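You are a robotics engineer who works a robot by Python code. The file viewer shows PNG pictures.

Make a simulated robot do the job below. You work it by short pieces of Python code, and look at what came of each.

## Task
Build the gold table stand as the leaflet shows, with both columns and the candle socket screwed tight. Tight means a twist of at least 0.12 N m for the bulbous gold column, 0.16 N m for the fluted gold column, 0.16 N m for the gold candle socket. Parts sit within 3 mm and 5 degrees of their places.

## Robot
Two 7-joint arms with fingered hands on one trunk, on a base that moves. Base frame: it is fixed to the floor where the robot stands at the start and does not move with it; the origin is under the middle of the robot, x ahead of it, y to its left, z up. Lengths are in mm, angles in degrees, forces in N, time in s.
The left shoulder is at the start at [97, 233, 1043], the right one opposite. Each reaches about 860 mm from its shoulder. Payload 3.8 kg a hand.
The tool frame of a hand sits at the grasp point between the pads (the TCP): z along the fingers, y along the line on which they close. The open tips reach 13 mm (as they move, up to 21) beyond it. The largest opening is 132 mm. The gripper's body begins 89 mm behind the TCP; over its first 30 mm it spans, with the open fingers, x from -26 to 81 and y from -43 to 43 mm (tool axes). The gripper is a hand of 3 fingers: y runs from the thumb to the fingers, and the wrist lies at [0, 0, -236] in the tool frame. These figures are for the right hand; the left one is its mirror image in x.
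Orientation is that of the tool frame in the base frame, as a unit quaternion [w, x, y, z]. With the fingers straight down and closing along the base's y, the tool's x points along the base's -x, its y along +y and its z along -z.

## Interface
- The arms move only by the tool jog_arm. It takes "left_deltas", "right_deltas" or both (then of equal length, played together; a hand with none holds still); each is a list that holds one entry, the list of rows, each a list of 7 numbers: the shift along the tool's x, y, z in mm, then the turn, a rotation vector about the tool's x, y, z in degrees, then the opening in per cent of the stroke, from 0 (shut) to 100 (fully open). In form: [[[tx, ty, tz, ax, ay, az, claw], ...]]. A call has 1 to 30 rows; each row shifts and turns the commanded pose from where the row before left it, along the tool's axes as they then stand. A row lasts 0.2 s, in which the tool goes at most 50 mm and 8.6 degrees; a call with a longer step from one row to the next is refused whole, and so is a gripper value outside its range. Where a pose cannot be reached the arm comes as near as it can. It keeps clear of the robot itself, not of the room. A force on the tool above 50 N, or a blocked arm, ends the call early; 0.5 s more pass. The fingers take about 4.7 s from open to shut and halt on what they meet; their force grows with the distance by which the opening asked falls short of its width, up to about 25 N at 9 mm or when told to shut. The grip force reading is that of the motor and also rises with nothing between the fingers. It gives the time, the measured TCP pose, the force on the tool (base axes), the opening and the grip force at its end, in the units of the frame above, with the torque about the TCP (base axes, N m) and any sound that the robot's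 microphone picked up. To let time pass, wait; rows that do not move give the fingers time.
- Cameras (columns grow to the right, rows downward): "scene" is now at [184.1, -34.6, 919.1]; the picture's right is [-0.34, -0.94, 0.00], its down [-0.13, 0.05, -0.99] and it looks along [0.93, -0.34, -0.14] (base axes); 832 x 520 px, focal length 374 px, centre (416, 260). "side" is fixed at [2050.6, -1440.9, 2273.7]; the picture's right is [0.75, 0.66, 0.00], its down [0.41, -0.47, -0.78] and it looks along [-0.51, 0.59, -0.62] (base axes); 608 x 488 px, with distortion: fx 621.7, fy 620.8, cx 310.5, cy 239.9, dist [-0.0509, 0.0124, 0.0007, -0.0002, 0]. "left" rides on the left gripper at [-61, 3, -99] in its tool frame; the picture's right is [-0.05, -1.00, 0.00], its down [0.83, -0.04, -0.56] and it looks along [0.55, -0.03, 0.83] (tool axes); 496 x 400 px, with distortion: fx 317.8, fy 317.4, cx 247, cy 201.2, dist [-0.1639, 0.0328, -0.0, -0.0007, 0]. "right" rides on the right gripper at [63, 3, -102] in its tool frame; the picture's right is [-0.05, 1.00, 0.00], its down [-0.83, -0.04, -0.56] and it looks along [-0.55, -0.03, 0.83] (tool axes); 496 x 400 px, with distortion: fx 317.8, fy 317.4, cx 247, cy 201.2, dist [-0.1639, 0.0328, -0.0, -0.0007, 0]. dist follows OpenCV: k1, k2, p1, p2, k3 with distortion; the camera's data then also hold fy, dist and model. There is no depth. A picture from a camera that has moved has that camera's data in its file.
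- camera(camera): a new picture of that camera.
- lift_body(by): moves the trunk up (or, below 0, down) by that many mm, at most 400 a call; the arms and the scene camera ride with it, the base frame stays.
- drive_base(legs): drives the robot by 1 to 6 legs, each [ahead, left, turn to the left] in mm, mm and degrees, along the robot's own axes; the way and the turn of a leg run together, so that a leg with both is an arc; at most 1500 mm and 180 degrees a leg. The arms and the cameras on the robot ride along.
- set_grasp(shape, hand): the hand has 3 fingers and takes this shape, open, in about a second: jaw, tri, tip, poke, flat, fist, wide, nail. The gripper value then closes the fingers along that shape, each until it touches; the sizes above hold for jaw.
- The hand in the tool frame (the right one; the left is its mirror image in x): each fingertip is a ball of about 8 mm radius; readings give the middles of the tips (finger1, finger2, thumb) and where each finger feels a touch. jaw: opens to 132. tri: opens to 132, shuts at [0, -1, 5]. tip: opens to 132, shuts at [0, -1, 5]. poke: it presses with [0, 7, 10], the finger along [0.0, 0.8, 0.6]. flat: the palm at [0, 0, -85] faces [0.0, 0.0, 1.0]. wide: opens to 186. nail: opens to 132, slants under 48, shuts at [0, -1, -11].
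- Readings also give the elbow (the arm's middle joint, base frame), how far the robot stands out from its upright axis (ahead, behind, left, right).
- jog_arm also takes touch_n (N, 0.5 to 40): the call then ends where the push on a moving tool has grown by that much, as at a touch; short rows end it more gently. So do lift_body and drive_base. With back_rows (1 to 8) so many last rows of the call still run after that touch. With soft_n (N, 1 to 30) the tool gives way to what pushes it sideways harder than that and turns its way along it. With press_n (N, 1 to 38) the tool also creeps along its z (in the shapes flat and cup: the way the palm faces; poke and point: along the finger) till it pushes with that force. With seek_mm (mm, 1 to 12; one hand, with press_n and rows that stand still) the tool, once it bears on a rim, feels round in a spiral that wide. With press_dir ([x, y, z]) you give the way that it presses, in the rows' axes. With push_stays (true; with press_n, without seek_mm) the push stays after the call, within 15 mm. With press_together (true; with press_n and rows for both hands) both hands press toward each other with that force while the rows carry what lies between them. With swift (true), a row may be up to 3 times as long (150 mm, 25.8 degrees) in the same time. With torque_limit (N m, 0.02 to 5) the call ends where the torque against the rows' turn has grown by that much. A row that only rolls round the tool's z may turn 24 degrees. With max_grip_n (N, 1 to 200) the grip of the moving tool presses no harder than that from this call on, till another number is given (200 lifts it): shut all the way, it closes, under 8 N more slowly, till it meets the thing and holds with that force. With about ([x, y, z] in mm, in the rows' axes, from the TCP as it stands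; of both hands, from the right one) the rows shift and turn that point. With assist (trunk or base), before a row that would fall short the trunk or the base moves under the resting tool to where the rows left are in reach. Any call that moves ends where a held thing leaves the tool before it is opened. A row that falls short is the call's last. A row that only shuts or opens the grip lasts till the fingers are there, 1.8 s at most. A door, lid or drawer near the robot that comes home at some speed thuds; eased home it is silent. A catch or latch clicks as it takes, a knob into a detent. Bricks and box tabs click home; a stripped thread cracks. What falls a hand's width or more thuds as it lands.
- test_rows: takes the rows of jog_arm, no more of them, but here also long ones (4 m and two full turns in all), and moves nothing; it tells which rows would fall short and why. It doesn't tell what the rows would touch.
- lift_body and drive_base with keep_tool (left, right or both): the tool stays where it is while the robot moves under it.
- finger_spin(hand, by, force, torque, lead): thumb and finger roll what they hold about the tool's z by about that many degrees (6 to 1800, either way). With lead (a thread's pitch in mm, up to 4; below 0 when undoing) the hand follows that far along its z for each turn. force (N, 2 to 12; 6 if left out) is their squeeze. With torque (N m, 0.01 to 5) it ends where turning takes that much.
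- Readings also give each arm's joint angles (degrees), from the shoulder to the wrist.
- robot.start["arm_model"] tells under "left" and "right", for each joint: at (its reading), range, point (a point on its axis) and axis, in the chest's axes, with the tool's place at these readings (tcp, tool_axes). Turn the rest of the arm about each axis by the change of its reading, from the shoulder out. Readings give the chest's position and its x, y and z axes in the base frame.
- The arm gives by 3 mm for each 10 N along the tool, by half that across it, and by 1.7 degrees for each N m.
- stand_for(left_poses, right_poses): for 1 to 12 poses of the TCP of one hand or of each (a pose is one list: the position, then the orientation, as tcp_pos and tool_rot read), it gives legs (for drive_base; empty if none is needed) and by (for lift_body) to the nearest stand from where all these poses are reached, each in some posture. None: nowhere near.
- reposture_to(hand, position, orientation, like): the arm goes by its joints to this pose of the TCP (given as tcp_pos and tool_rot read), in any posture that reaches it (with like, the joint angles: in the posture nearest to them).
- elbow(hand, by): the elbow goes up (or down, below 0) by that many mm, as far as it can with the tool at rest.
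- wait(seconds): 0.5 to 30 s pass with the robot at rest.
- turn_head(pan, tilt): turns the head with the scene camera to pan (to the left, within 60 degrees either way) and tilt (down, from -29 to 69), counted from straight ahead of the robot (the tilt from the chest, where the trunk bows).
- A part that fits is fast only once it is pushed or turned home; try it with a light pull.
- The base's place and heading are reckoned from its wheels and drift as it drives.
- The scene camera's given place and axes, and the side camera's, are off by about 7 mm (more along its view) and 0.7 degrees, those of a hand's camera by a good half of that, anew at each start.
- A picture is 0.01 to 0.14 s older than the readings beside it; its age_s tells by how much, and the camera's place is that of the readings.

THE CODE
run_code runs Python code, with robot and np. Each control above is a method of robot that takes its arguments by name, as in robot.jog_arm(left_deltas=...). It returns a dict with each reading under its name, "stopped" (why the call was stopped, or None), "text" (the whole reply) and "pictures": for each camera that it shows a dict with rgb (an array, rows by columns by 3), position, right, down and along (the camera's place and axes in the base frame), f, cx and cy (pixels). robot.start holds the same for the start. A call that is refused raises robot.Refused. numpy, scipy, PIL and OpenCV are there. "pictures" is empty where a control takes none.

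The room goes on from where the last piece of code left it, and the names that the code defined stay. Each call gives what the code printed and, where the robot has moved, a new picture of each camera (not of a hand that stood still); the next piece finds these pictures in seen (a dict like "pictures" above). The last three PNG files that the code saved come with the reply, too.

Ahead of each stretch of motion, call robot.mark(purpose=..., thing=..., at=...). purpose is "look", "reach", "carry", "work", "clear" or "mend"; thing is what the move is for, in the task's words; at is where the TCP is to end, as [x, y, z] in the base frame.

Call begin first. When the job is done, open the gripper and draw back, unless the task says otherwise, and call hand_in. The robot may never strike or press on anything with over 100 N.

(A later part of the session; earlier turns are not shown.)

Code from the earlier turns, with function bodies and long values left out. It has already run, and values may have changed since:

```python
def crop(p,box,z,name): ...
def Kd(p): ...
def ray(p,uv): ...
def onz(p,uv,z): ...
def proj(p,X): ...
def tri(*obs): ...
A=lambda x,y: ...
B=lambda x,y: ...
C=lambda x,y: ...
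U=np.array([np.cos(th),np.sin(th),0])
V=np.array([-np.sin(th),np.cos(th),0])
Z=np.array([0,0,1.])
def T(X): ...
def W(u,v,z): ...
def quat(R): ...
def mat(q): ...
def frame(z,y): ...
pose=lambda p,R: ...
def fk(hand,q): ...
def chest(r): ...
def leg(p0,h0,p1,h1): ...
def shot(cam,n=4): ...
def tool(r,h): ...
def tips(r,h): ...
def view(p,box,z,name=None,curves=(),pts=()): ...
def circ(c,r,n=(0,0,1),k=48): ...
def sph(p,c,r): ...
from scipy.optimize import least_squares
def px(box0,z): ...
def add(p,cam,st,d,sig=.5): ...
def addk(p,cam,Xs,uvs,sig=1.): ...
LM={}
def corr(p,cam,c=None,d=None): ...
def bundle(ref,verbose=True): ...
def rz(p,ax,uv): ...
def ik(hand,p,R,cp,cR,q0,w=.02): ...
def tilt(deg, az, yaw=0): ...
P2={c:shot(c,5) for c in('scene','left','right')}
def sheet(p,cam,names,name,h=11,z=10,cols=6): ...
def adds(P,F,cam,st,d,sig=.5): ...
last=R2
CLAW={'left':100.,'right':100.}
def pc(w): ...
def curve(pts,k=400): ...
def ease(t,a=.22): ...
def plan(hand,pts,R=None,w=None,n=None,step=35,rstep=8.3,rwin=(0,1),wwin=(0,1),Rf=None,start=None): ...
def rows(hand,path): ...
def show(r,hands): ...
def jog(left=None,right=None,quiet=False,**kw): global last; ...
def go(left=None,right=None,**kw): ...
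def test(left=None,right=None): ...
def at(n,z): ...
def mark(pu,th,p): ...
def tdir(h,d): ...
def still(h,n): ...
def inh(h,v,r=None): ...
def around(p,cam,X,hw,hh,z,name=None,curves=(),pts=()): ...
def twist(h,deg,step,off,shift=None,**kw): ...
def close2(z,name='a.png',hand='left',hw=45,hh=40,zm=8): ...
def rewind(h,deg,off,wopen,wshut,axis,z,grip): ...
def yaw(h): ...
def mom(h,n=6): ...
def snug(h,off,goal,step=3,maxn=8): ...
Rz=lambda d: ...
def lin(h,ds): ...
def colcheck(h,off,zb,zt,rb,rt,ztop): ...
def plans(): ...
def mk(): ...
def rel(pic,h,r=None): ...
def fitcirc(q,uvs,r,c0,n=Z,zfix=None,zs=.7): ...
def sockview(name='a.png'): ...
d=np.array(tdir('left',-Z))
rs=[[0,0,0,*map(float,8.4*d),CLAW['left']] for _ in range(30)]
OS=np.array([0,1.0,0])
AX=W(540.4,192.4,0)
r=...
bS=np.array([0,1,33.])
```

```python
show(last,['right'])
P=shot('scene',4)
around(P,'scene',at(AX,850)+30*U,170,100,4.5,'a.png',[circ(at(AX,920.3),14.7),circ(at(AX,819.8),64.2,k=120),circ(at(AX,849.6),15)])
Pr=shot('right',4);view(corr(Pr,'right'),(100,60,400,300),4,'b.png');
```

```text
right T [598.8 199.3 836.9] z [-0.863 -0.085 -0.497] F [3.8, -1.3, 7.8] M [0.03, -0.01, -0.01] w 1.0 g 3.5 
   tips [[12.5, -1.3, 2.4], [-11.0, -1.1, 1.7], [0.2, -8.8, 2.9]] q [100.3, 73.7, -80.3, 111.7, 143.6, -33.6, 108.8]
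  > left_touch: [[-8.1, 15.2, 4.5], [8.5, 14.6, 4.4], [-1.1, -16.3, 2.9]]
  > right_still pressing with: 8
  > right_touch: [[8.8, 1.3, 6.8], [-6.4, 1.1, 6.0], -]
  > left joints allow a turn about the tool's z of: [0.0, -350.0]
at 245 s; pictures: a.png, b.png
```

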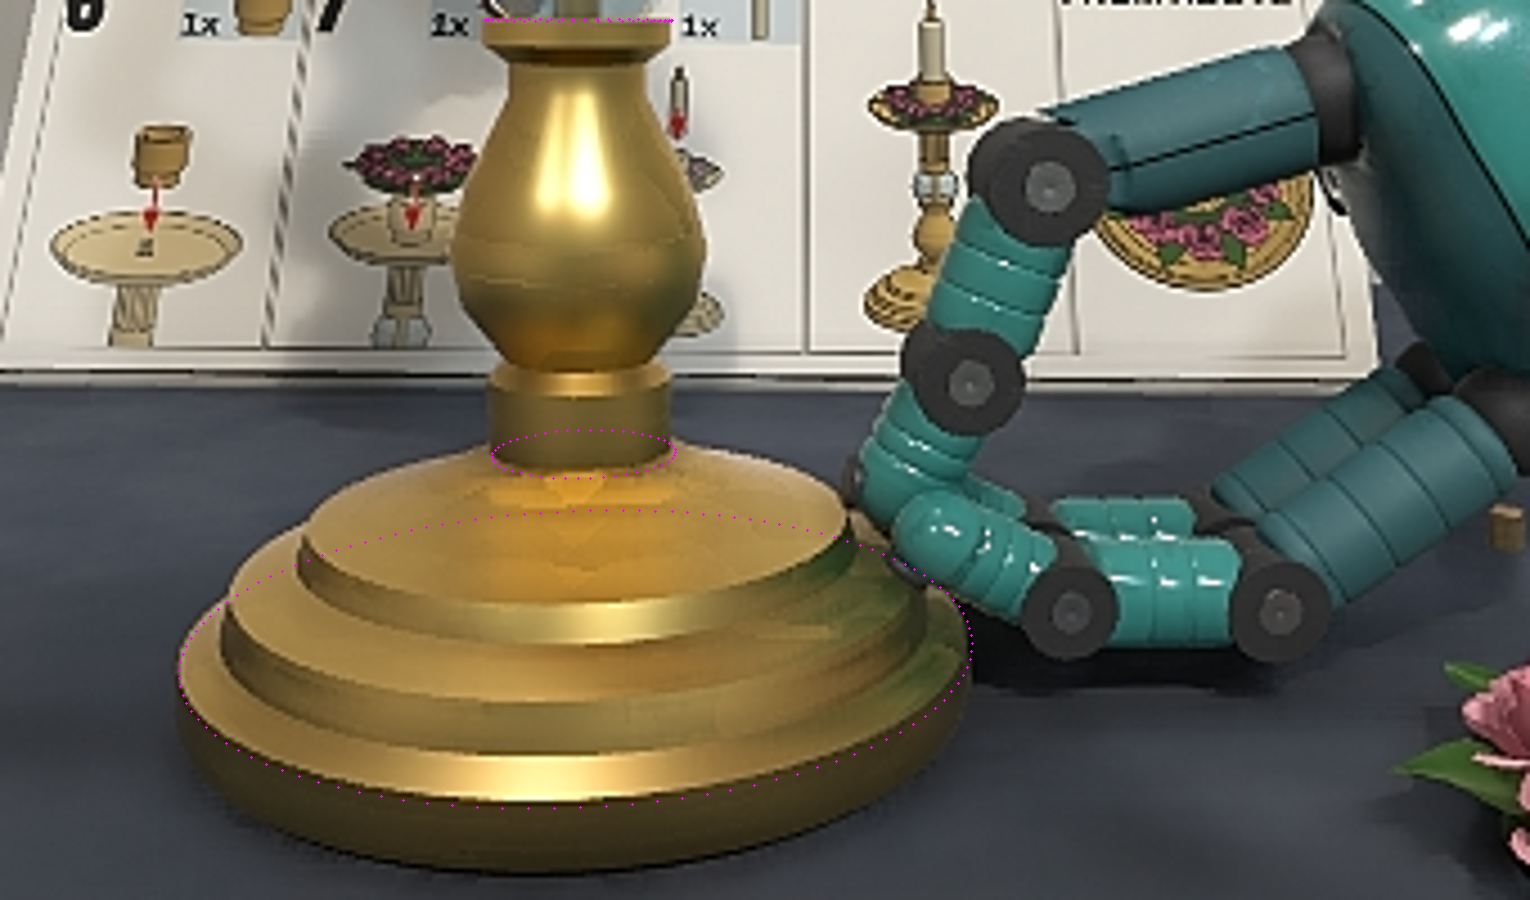

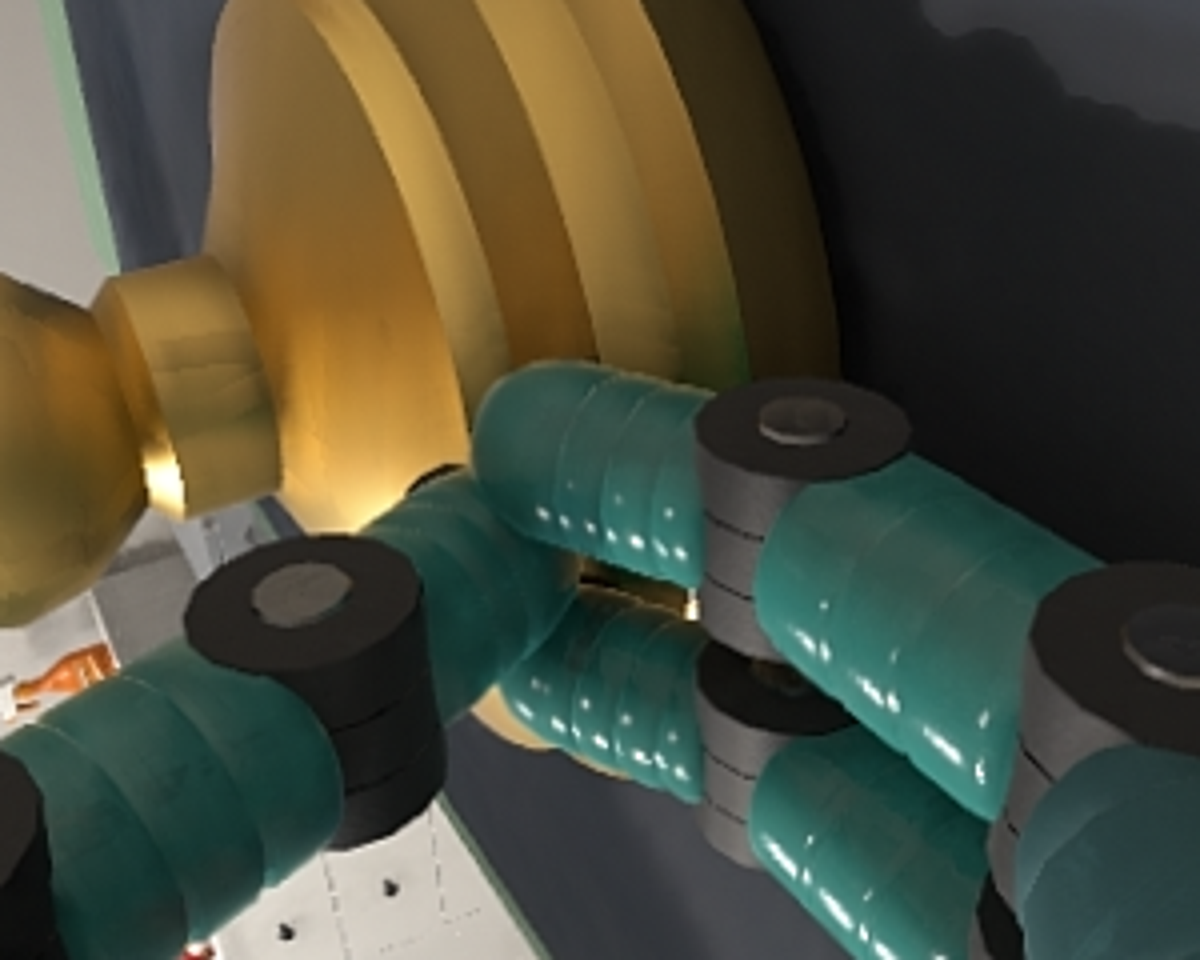

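```python
AX=W(539.2,192.4,0)
r=rewind('left',338,OS,38,16,AX,1050.5,16);print(yaw('left'))
r=twist('left',338,13,OS,press_n=2,torque_limit=0.12);print(yaw('left'),r['right_wrist_force'],T(r['right_tcp_pos']))
q=sockview()
```

```text
left T [ 539.9  193.  1050.4] z [-0.003  0.002 -1.   ] F [-1.2, 1.1, 0.7] M [-0.01, -0.03, 0.0] w 24.8 g 15.9 
   tips [[-11.5, 20.7, 4.8], [12.4, 20.4, 4.8], [0.4, -23.4, 4.3]] q [159.2, 51.9, -96.7, 91.0, -50.9, 91.6, 161.2]
  > left_touch: [[-8.4, 15.1, 5.3], [8.1, 14.7, 5.4], [0.0, -17.0, 4.6]]
  > right_still pressing with: 8
  > right_touch: [[8.6, -0.4, 6.9], [-6.4, 0.9, 7.0], -]
  > left joints allow a turn about the tool's z of: [340.0, -10.0]
-176.4
left T [ 539.   192.4 1048.6] z [-0.002  0.005 -1.   ] F [-3.1, 0.9, 1.8] M [0.03, -0.05, 0.05] w 24.6 g 15.9 
   tips [[-11.5, 20.7, 4.8], [11.5, 19.9, 6.5], [-0.1, -21.7, 3.6]] q [131.0, 45.2, -53.2, 91.0, -72.6, 116.4, -163.0]
  > left_touch: [[-7.8, 16.1, 5.4], [8.5, 15.3, 5.6], [0.0, -15.4, 4.0]]
  > right_still pressing with: 8
  > right_touch: [[9.1, 0.5, 6.8], [-6.4, 0.1, 5.6], -]
  > left joints allow a turn about the tool's z of: [0.0, -350.0]
-154.3 [3.2, -0.9, 7.5] [598.9 199.4 836.7]
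[ 539.8  193.  1015.6]
at 257 s; pictures: scene, left, side, a.png
```

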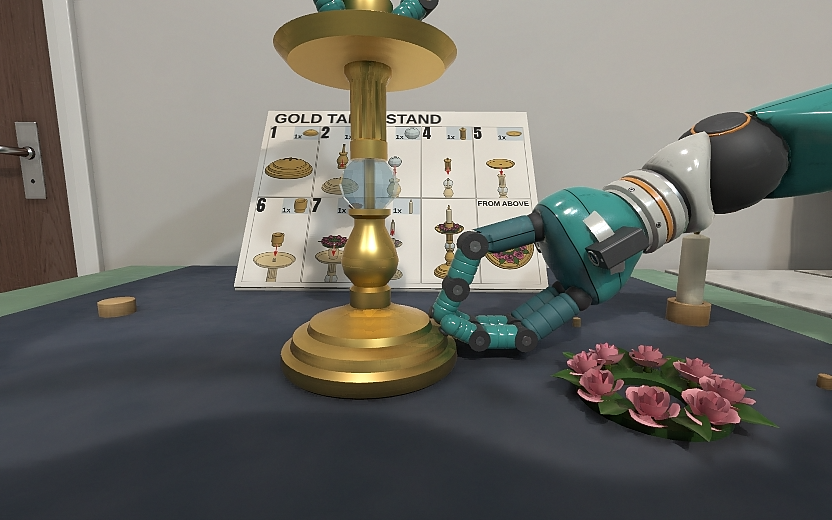

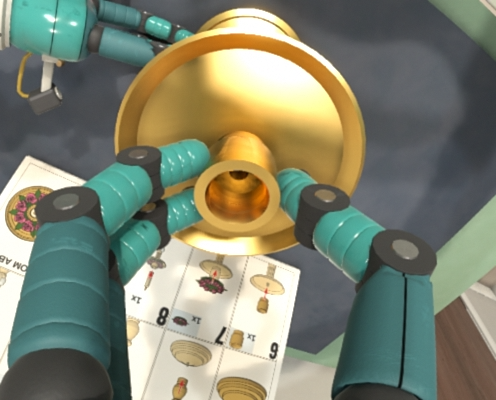

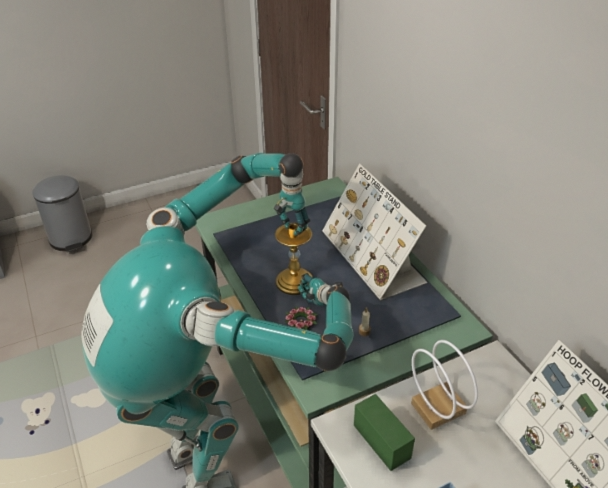

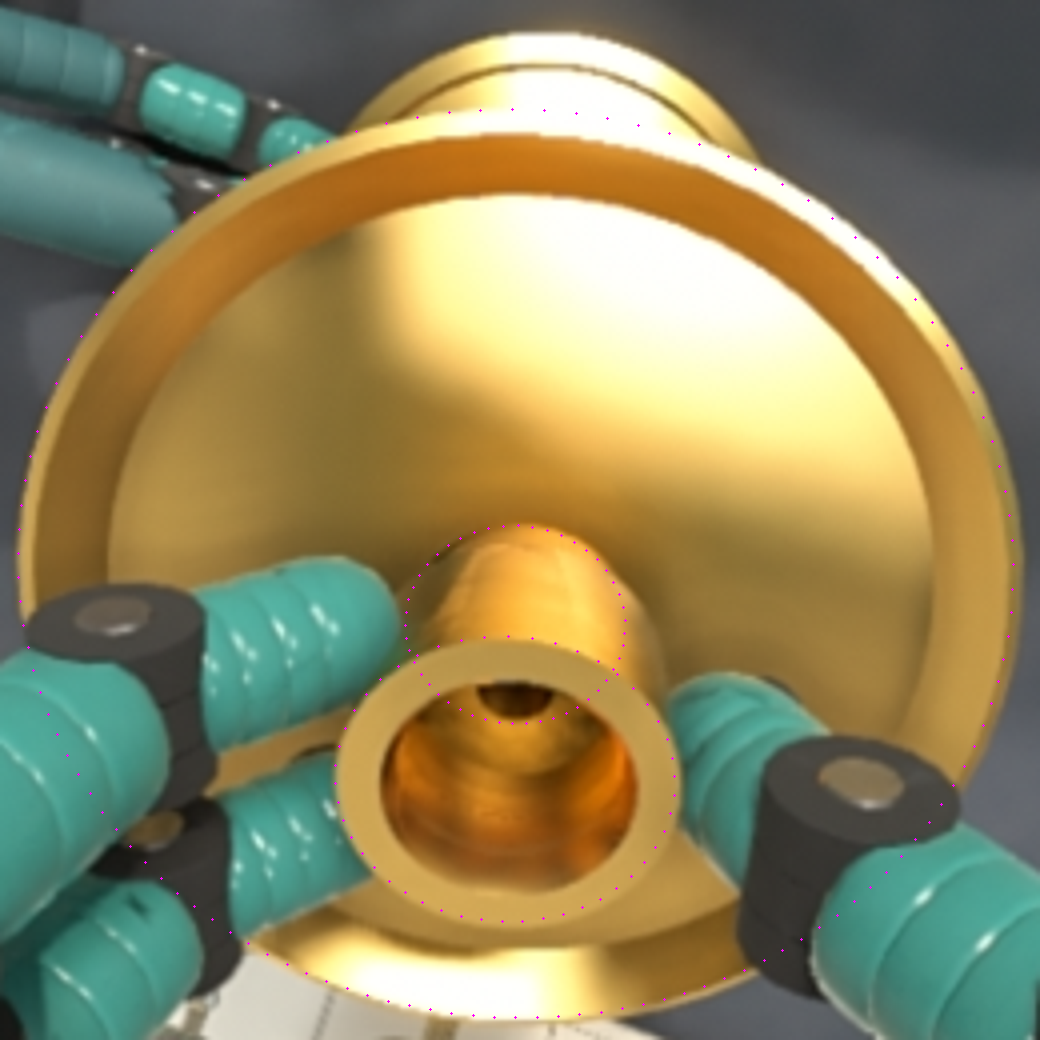

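```python
AX=W(538.6,192.6,0)
r=rewind('left',310,OS,38,16,AX,1049.5,18);print(yaw('left'))
r=twist('left',240,8,OS,torque_limit=0.15);print(yaw('left'),r['right_wrist_force'],T(r['right_tcp_pos']))
if r['stopped']: r=snug('left',OS,0.23,5,3)
q=sockview()
```

```text
left T [ 537.7  192.8 1047.5] z [ 0.006 -0.003 -1.   ] F [-1.8, 1.1, -0.2] M [0.0, -0.02, 0.02] w 26.4 g 17.8 
   tips [[-11.5, 20.7, 4.8], [11.8, 20.3, 5.6], [-0.1, -21.7, 3.6]] q [156.6, 52.5, -93.4, 91.3, -52.4, 92.9, 134.3]
  > left_touch: [[-8.9, 15.4, 2.9], [8.0, 15.6, 5.5], [1.5, -16.5, 3.9]]
  > right_still pressing with: 8
  > right_touch: [[9.2, -0.1, 6.7], [-7.1, -0.2, 6.3], -]
  > left joints allow a turn about the tool's z of: [310.0, -40.0]
155.9
left T [ 539.6  192.  1047.3] z [ 0.002  0.001 -1.   ] F [-2.7, 1.6, -0.4] M [0.07, 0.04, 0.01] w 26.2 g 17.8 
   tips [[-12.3, 20.4, 3.9], [11.8, 20.3, 5.6], [-0.3, -21.1, 3.8]] q [142.7, 50.8, -72.0, 91.4, -62.9, 104.3, -85.6]
  > left_touch: [[-8.8, 15.1, 3.3], [6.9, 15.8, 4.9], [0.0, -15.6, 2.8]]
  > right_still pressing with: 8
  > left joints allow a turn about the tool's z of: [90.0, -270.0]
  > stopped in row 30 (left hand): the torque grew by the amount asked; the commanded pose is now the measured one
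-71.6 [4.1, -1.8, 7.6] [600.1 198.7 836.2]
-76.5 M [0.09, 0.04, 0.22] F [-3.0, 2.2, -0.2] other [4.8, -2.5, 7.7] [0.05, 0.04, 0.0] []
-81.0 M [0.1, 0.02, 0.29] F [-2.4, 2.3, 0.2] other [5.2, -2.9, 7.6] [0.02, 0.01, -0.03] []
[ 537.9  193.9 1014.8]
at 270 s; pictures: scene, left, side, a.png
```

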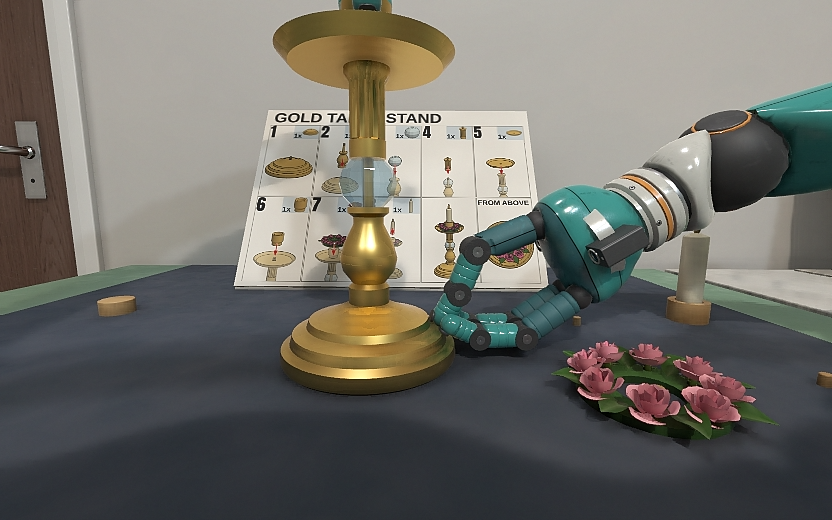

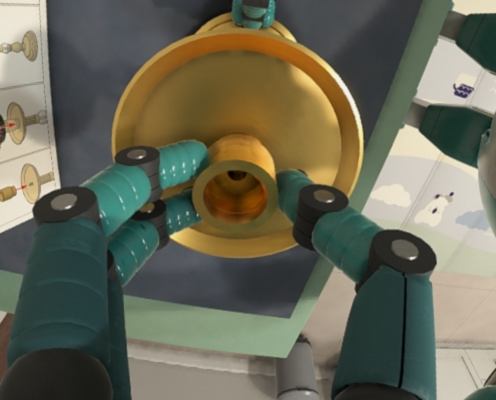

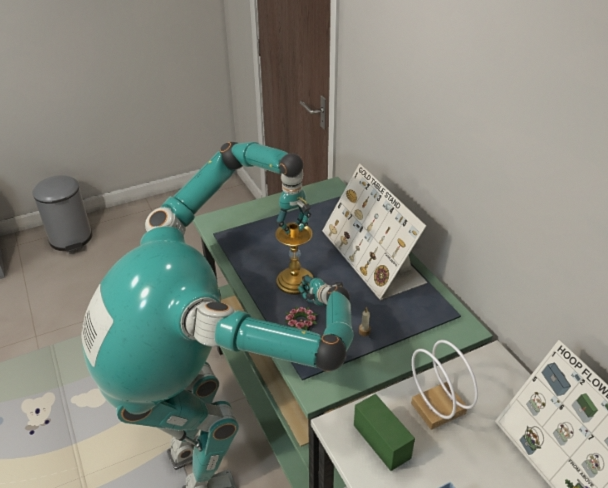

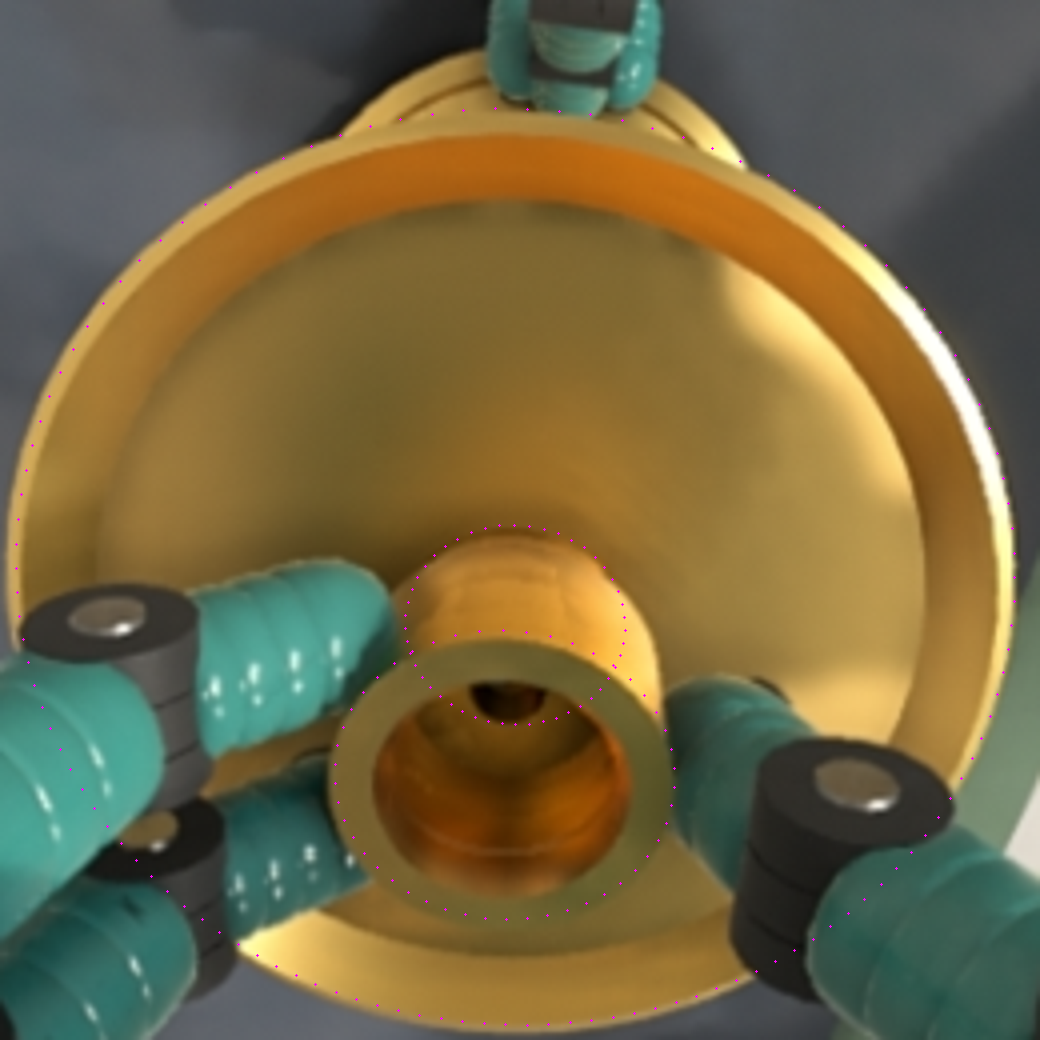

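```python
show(last,['left'])
L=np.array([LM['lf%d'%i][:2] for i in range(5)])
S_=least_squares(lambda c:np.linalg.norm(L-c[:2],axis=1)-c[2],[1100,-410,55]).x;WR=np.array([*S_[:2],807.7]);print(T(WR),S_[2],[round(float(np.degrees(np.arctan2((at(l,0)-WR)@V,(at(l,0)-WR)@U))),1) for l in L])
P=shot('scene',6);around(P,'scene',at(WR,820),125,65,6,'a.png',[circ(at(WR,808.5),42,k=100),circ(at(WR,814),42,k=100)])
q=corr(P2['right'],'right');u,v=proj(q,at(WR,815)).round();view(q,(u-50,v-50,u+50,v+50),9,'b.png',[circ(at(WR,814),42,k=100),circ(at(WR,814),22,k=60)]);
```

```text
left T [ 537.8  192.9 1047.8] z [ 0.008  0.002 -1.   ] F [-2.4, 2.3, 0.2] M [0.1, 0.02, 0.29] w 26.2 g 18.4 
   tips [[-11.4, 20.3, 4.8], [11.8, 20.3, 5.6], [-0.3, -21.1, 3.8]] q [142.8, 50.9, -72.2, 91.2, -62.8, 104.1, -95.2]
  > left_touch: [[-9.5, 16.0, 4.7], [8.5, 16.5, 5.3], [0.8, -14.7, 4.0]]
  > right_still pressing with: 8
  > right_touch: [[10.3, 0.0, 7.2], -, -]
  > left joints allow a turn about the tool's z of: [80.0, -280.0]
[713.1 136.1 807.7] 56.8046238654978 [127.9, 173.1, -141.9, -96.6, -52.2]
at 270 s; pictures: a.png, b.png
```

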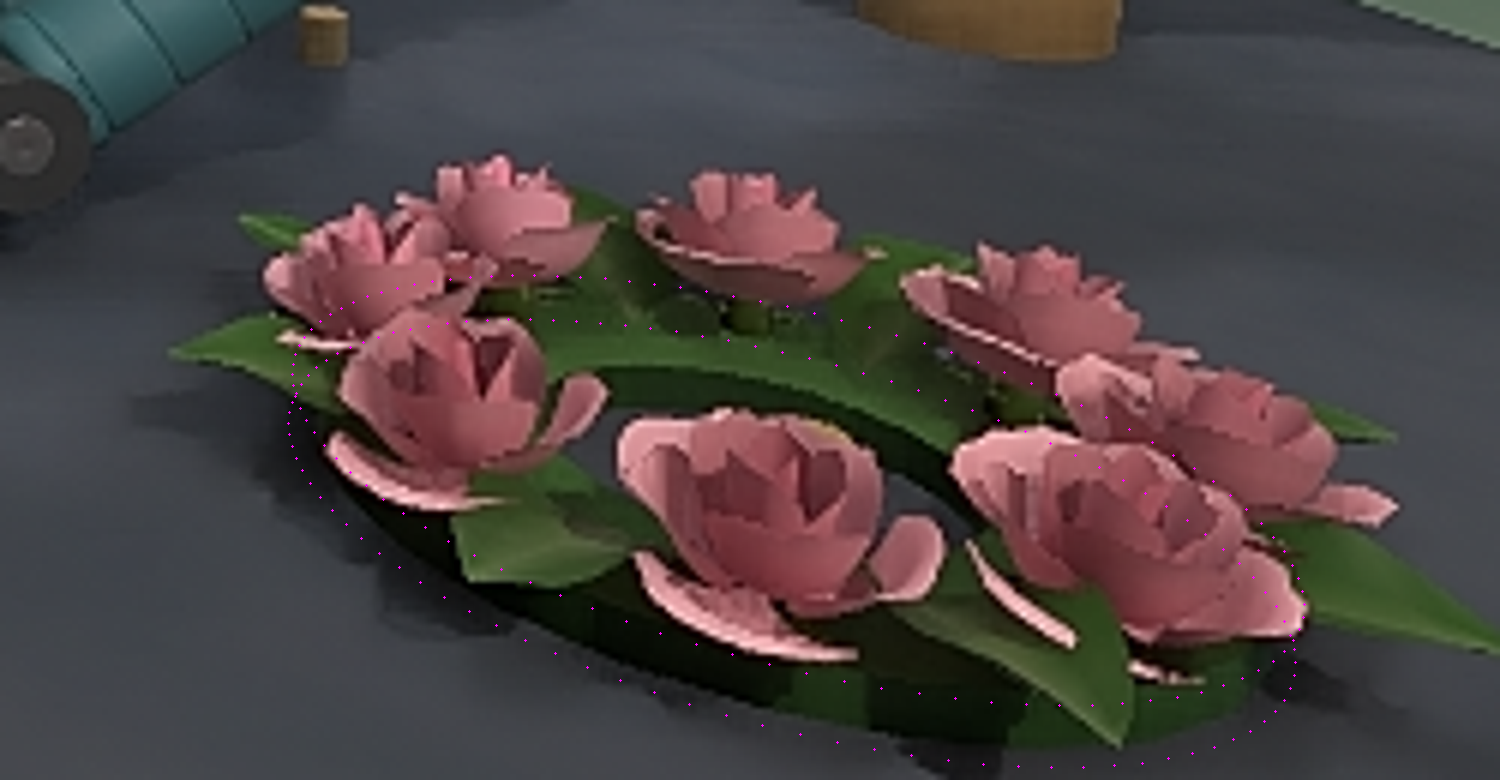

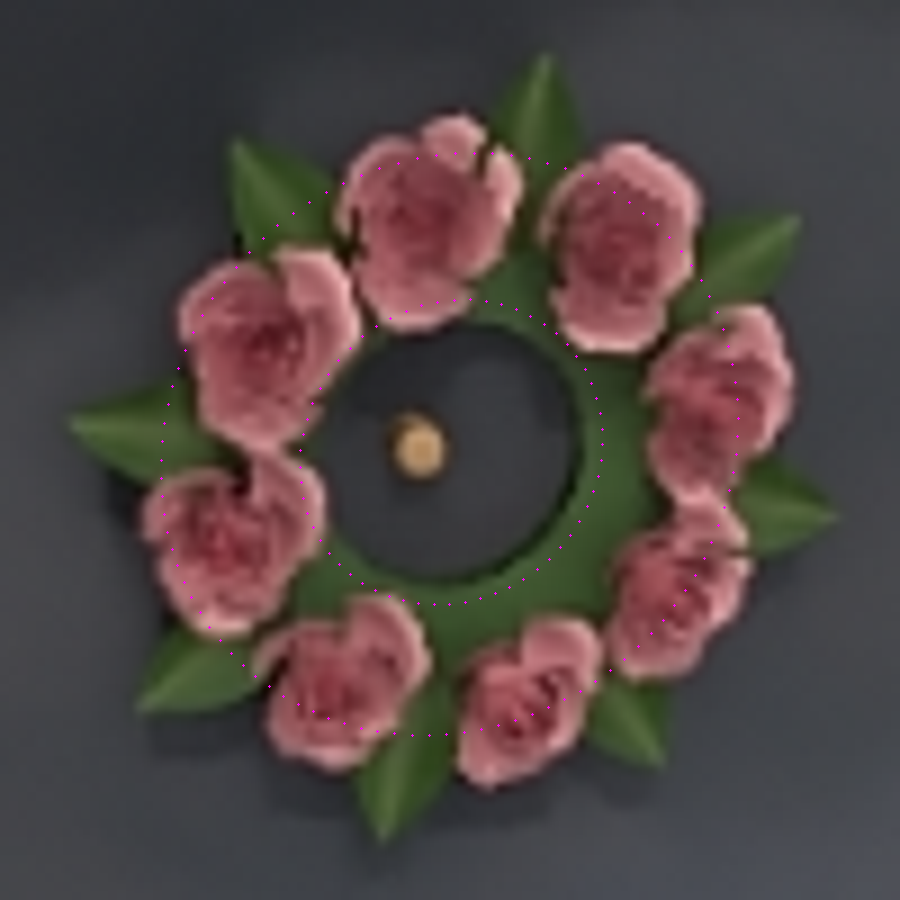

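```python
Rw=tilt(0,0,-142);pw=at(WR,823.5)-Rw@np.array([0,.5,0])
def plans():
    p0=tool(last,'right')[0];l0=tool(last,'left')[0]
    pr=plan('right',[p0+45*Z+12*U,pw+110*Z,pw+42*Z],Rw,w=112,n=22,rwin=(.2,.9),wwin=(.14,1))
    pl=plan('left',[l0+45*Z,l0+55*Z-60*U,W(300,130,1070)],n=22)
    return pl,pr
pl,pr=plans();t=robot.test_rows(left_deltas=[rows('left',pl)],right_deltas=[rows('right',pr)])['text'];print(t)
print([(T(q+S@np.array([0,8+c*.66,5]))[[0,2]].tolist()) for q,S,c in pr])
if t.startswith('every'):
    mark('clear','gold candle socket',W(300,130,1070))
    jog(left=[[0,0,0,0,0,0,pc(44)]],quiet=True)
    pl,pr=plans();mark('reach','flower ring',pw)
    r=go(pl,pr)
    P13={c:shot(c,4) for c in('scene','right')};q=rel(P13['right'],'right')
    view(q,(110,10,390,270),4.5,'a.png',[circ(at(WR,814),38.5,k=100),circ(at(WR,814),19,k=60)])
    AX=W(538.6,193,0)
    around(P13['scene'],'scene',at(AX,920),110,200,3,'b.png',[circ(at(AX,1014),52,k=100),circ(at(AX,920.3),14.7),circ(at(AX,819.8),64.2,k=120)])
```

```text
every row is in reach
left fingertips at the last pose, as now bent (base frame): [[740.0, -238.0, 1065.0], [716.0, -232.0, 1065.0], [718.0, -275.0, 1067.0]]
right fingertips at the last pose, as now bent (base frame): [[1099.0, -398.0, 861.0], [1107.0, -420.0, 861.0], [1098.0, -410.0, 859.0]]
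[[599.5, 826.7], [600.6, 830.2], [602.6, 835.8], [607.2, 841.2], [613.9, 847.9], [622.3, 854.6], [632.1, 860.8], [643.1, 866.5], [654.9, 872.0], [667.1, 877.3], [679.6, 882.6], [692.3, 887.8], [705.3, 892.4], [718.4, 895.6], [731.1, 895.9], [741.5, 892.0], [748.6, 885.2], [752.9, 877.5], [755.9, 870.9], [758.4, 865.3], [760.8, 861.7], [763.1, 860.5]]
left T [ 300.8  129.1 1071.7] z [ 0.008  0.    -1.   ] F [0.4, -0.3, 0.6] M [-0.02, 0.02, -0.01] w 44.2 g 0.0 
   tips [[-12.1, 29.7, 4.9], [12.1, 29.4, 5.1], [-0.3, -31.3, 3.9]] q [144.6, 91.7, -73.3, 110.0, -56.1, 112.7, -114.9]
right T [713.2 134.9 864.5] z [-0.003 -0.005 -1.   ] F [-0.2, 0.7, 0.2] M [-0.02, -0.02, 0.03] w 111.0 g 0.0 
   tips [[12.0, 64.3, 4.6], [-12.1, 63.6, 4.3], [-0.4, -65.1, 4.0]] q [133.8, 71.0, -90.6, 127.7, 106.0, -78.7, 135.5]
  > left joints allow a turn about the tool's z of: [60.0, -290.0]
  > right joints allow a turn about the tool's z of: [40.0, -310.0]
at 277 s; pictures: scene, right, left, side, a.png, b.png
```

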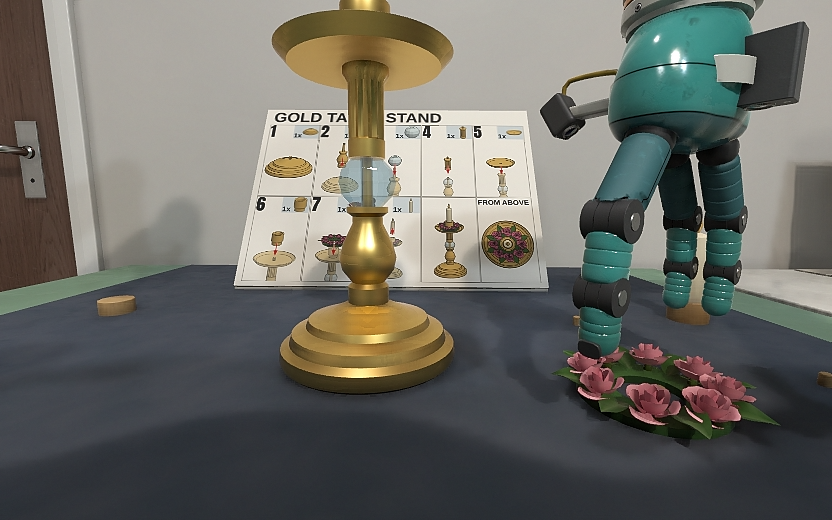

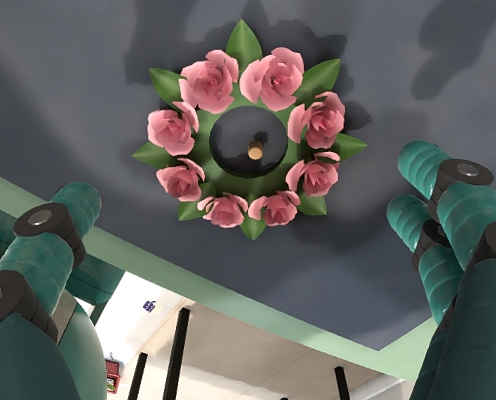

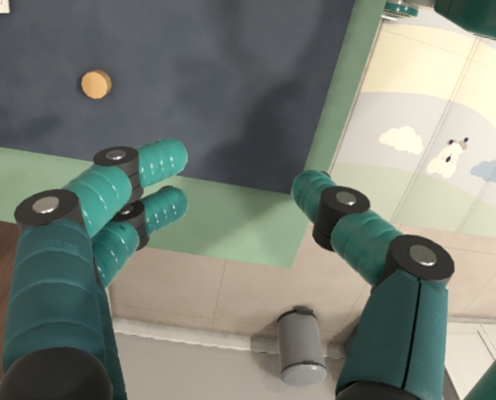

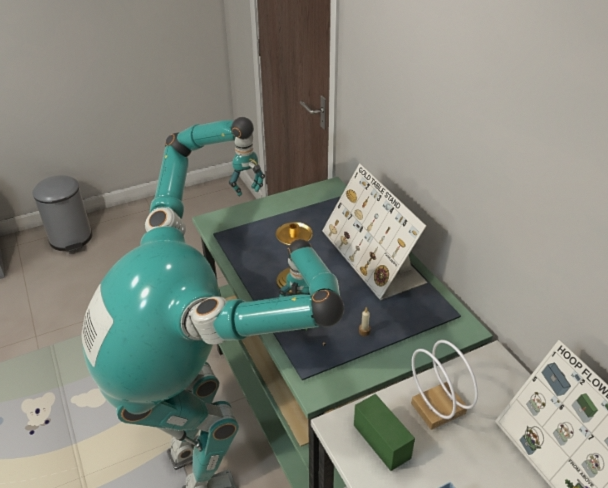

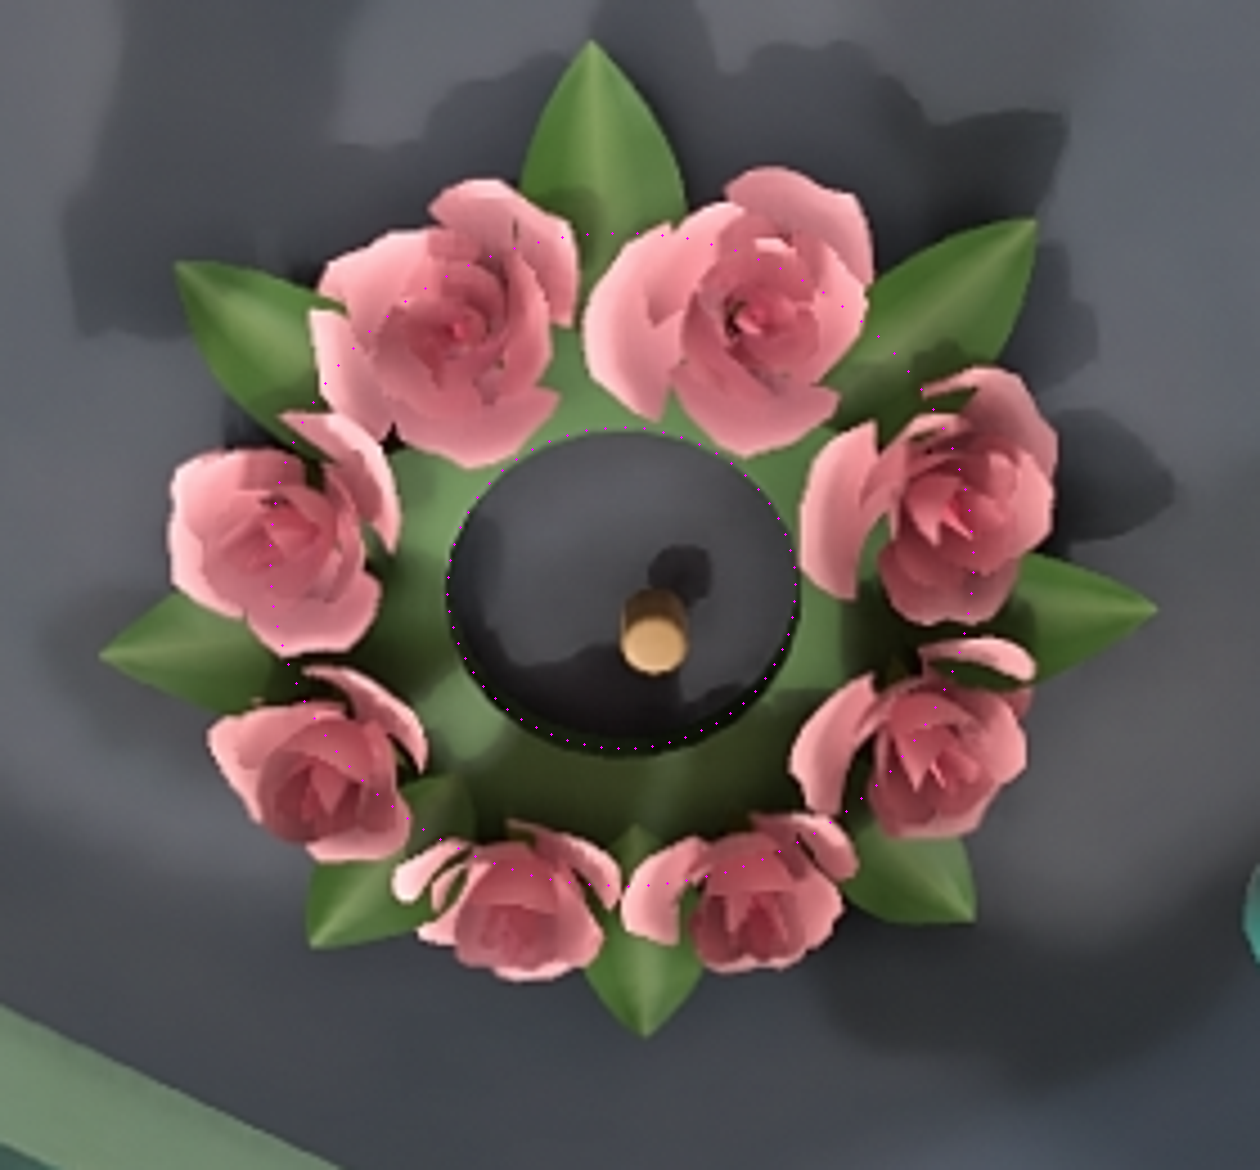

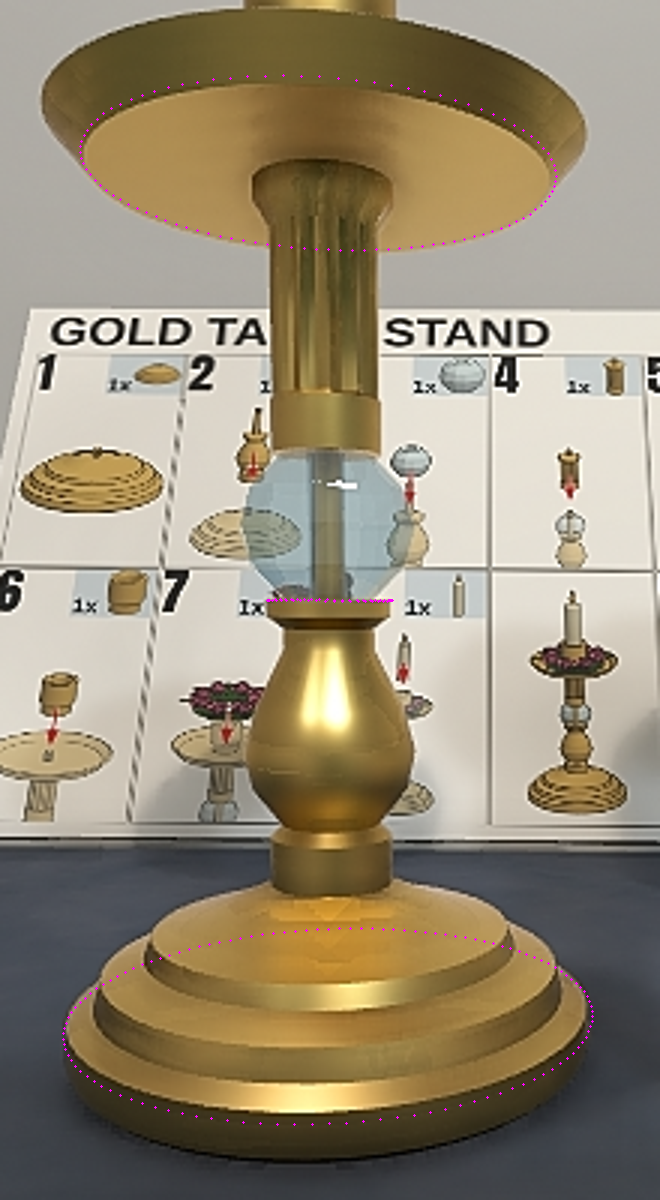

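```python
pw=at(WR,823.5)+Rw@np.array([-.7,-.3,0])
r=go(right=plan('right',[pw],Rw,n=7),touch_n=3)
if not r['stopped']: r=jog(right=[[0,0,0,0,0,0,pc(85)],[0,0,0,0,0,0,pc(64)]],max_grip_n=8)
P14={c:shot(c,4) for c in('scene','right')};q=rel(P14['right'],'right')
view(q,(60,20,440,300),4,'a.png',[circ(at(WR,814),38.5,k=100),circ(at(WR,814),19,k=60)])
around(P14['scene'],'scene',at(WR,825),125,80,6,'b.png');
```

```text
right T [712.2 134.7 823.6] z [ 0.003 -0.003 -1.   ] F [-0.6, -0.1, 0.7] M [-0.03, 0.0, 0.03] w 111.0 g 0.0 
   tips [[12.0, 64.3, 4.6], [-12.1, 63.6, 4.3], [-0.4, -65.1, 4.0]] q [130.4, 69.1, -94.3, 128.7, 99.6, -74.6, 137.4]
  > right joints allow a turn about the tool's z of: [30.0, -310.0]
right T [712.2 134.8 823.8] z [ 0.004 -0.001 -1.   ] F [0.3, -0.5, 0.5] M [0.0, 0.03, 0.01] w 89.5 g 8.0 
   tips [[11.5, 51.3, 4.6], [-11.7, 51.9, 5.0], [-0.4, -56.5, 3.3]] q [130.4, 69.1, -94.3, 128.7, 99.7, -74.5, 137.4]
  > left_mean force: [0.21, -0.06, -0.16]
  > right_mean force: [0.11, 0.16, 0.31]
  > right_touch: [[11.7, 44.7, 5.7], [-10.7, 44.8, 4.5], [0.1, -50.6, 2.8]]
  > right joints allow a turn about the tool's z of: [30.0, -310.0]
at 281 s; pictures: scene, right, side, a.png, b.png
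```

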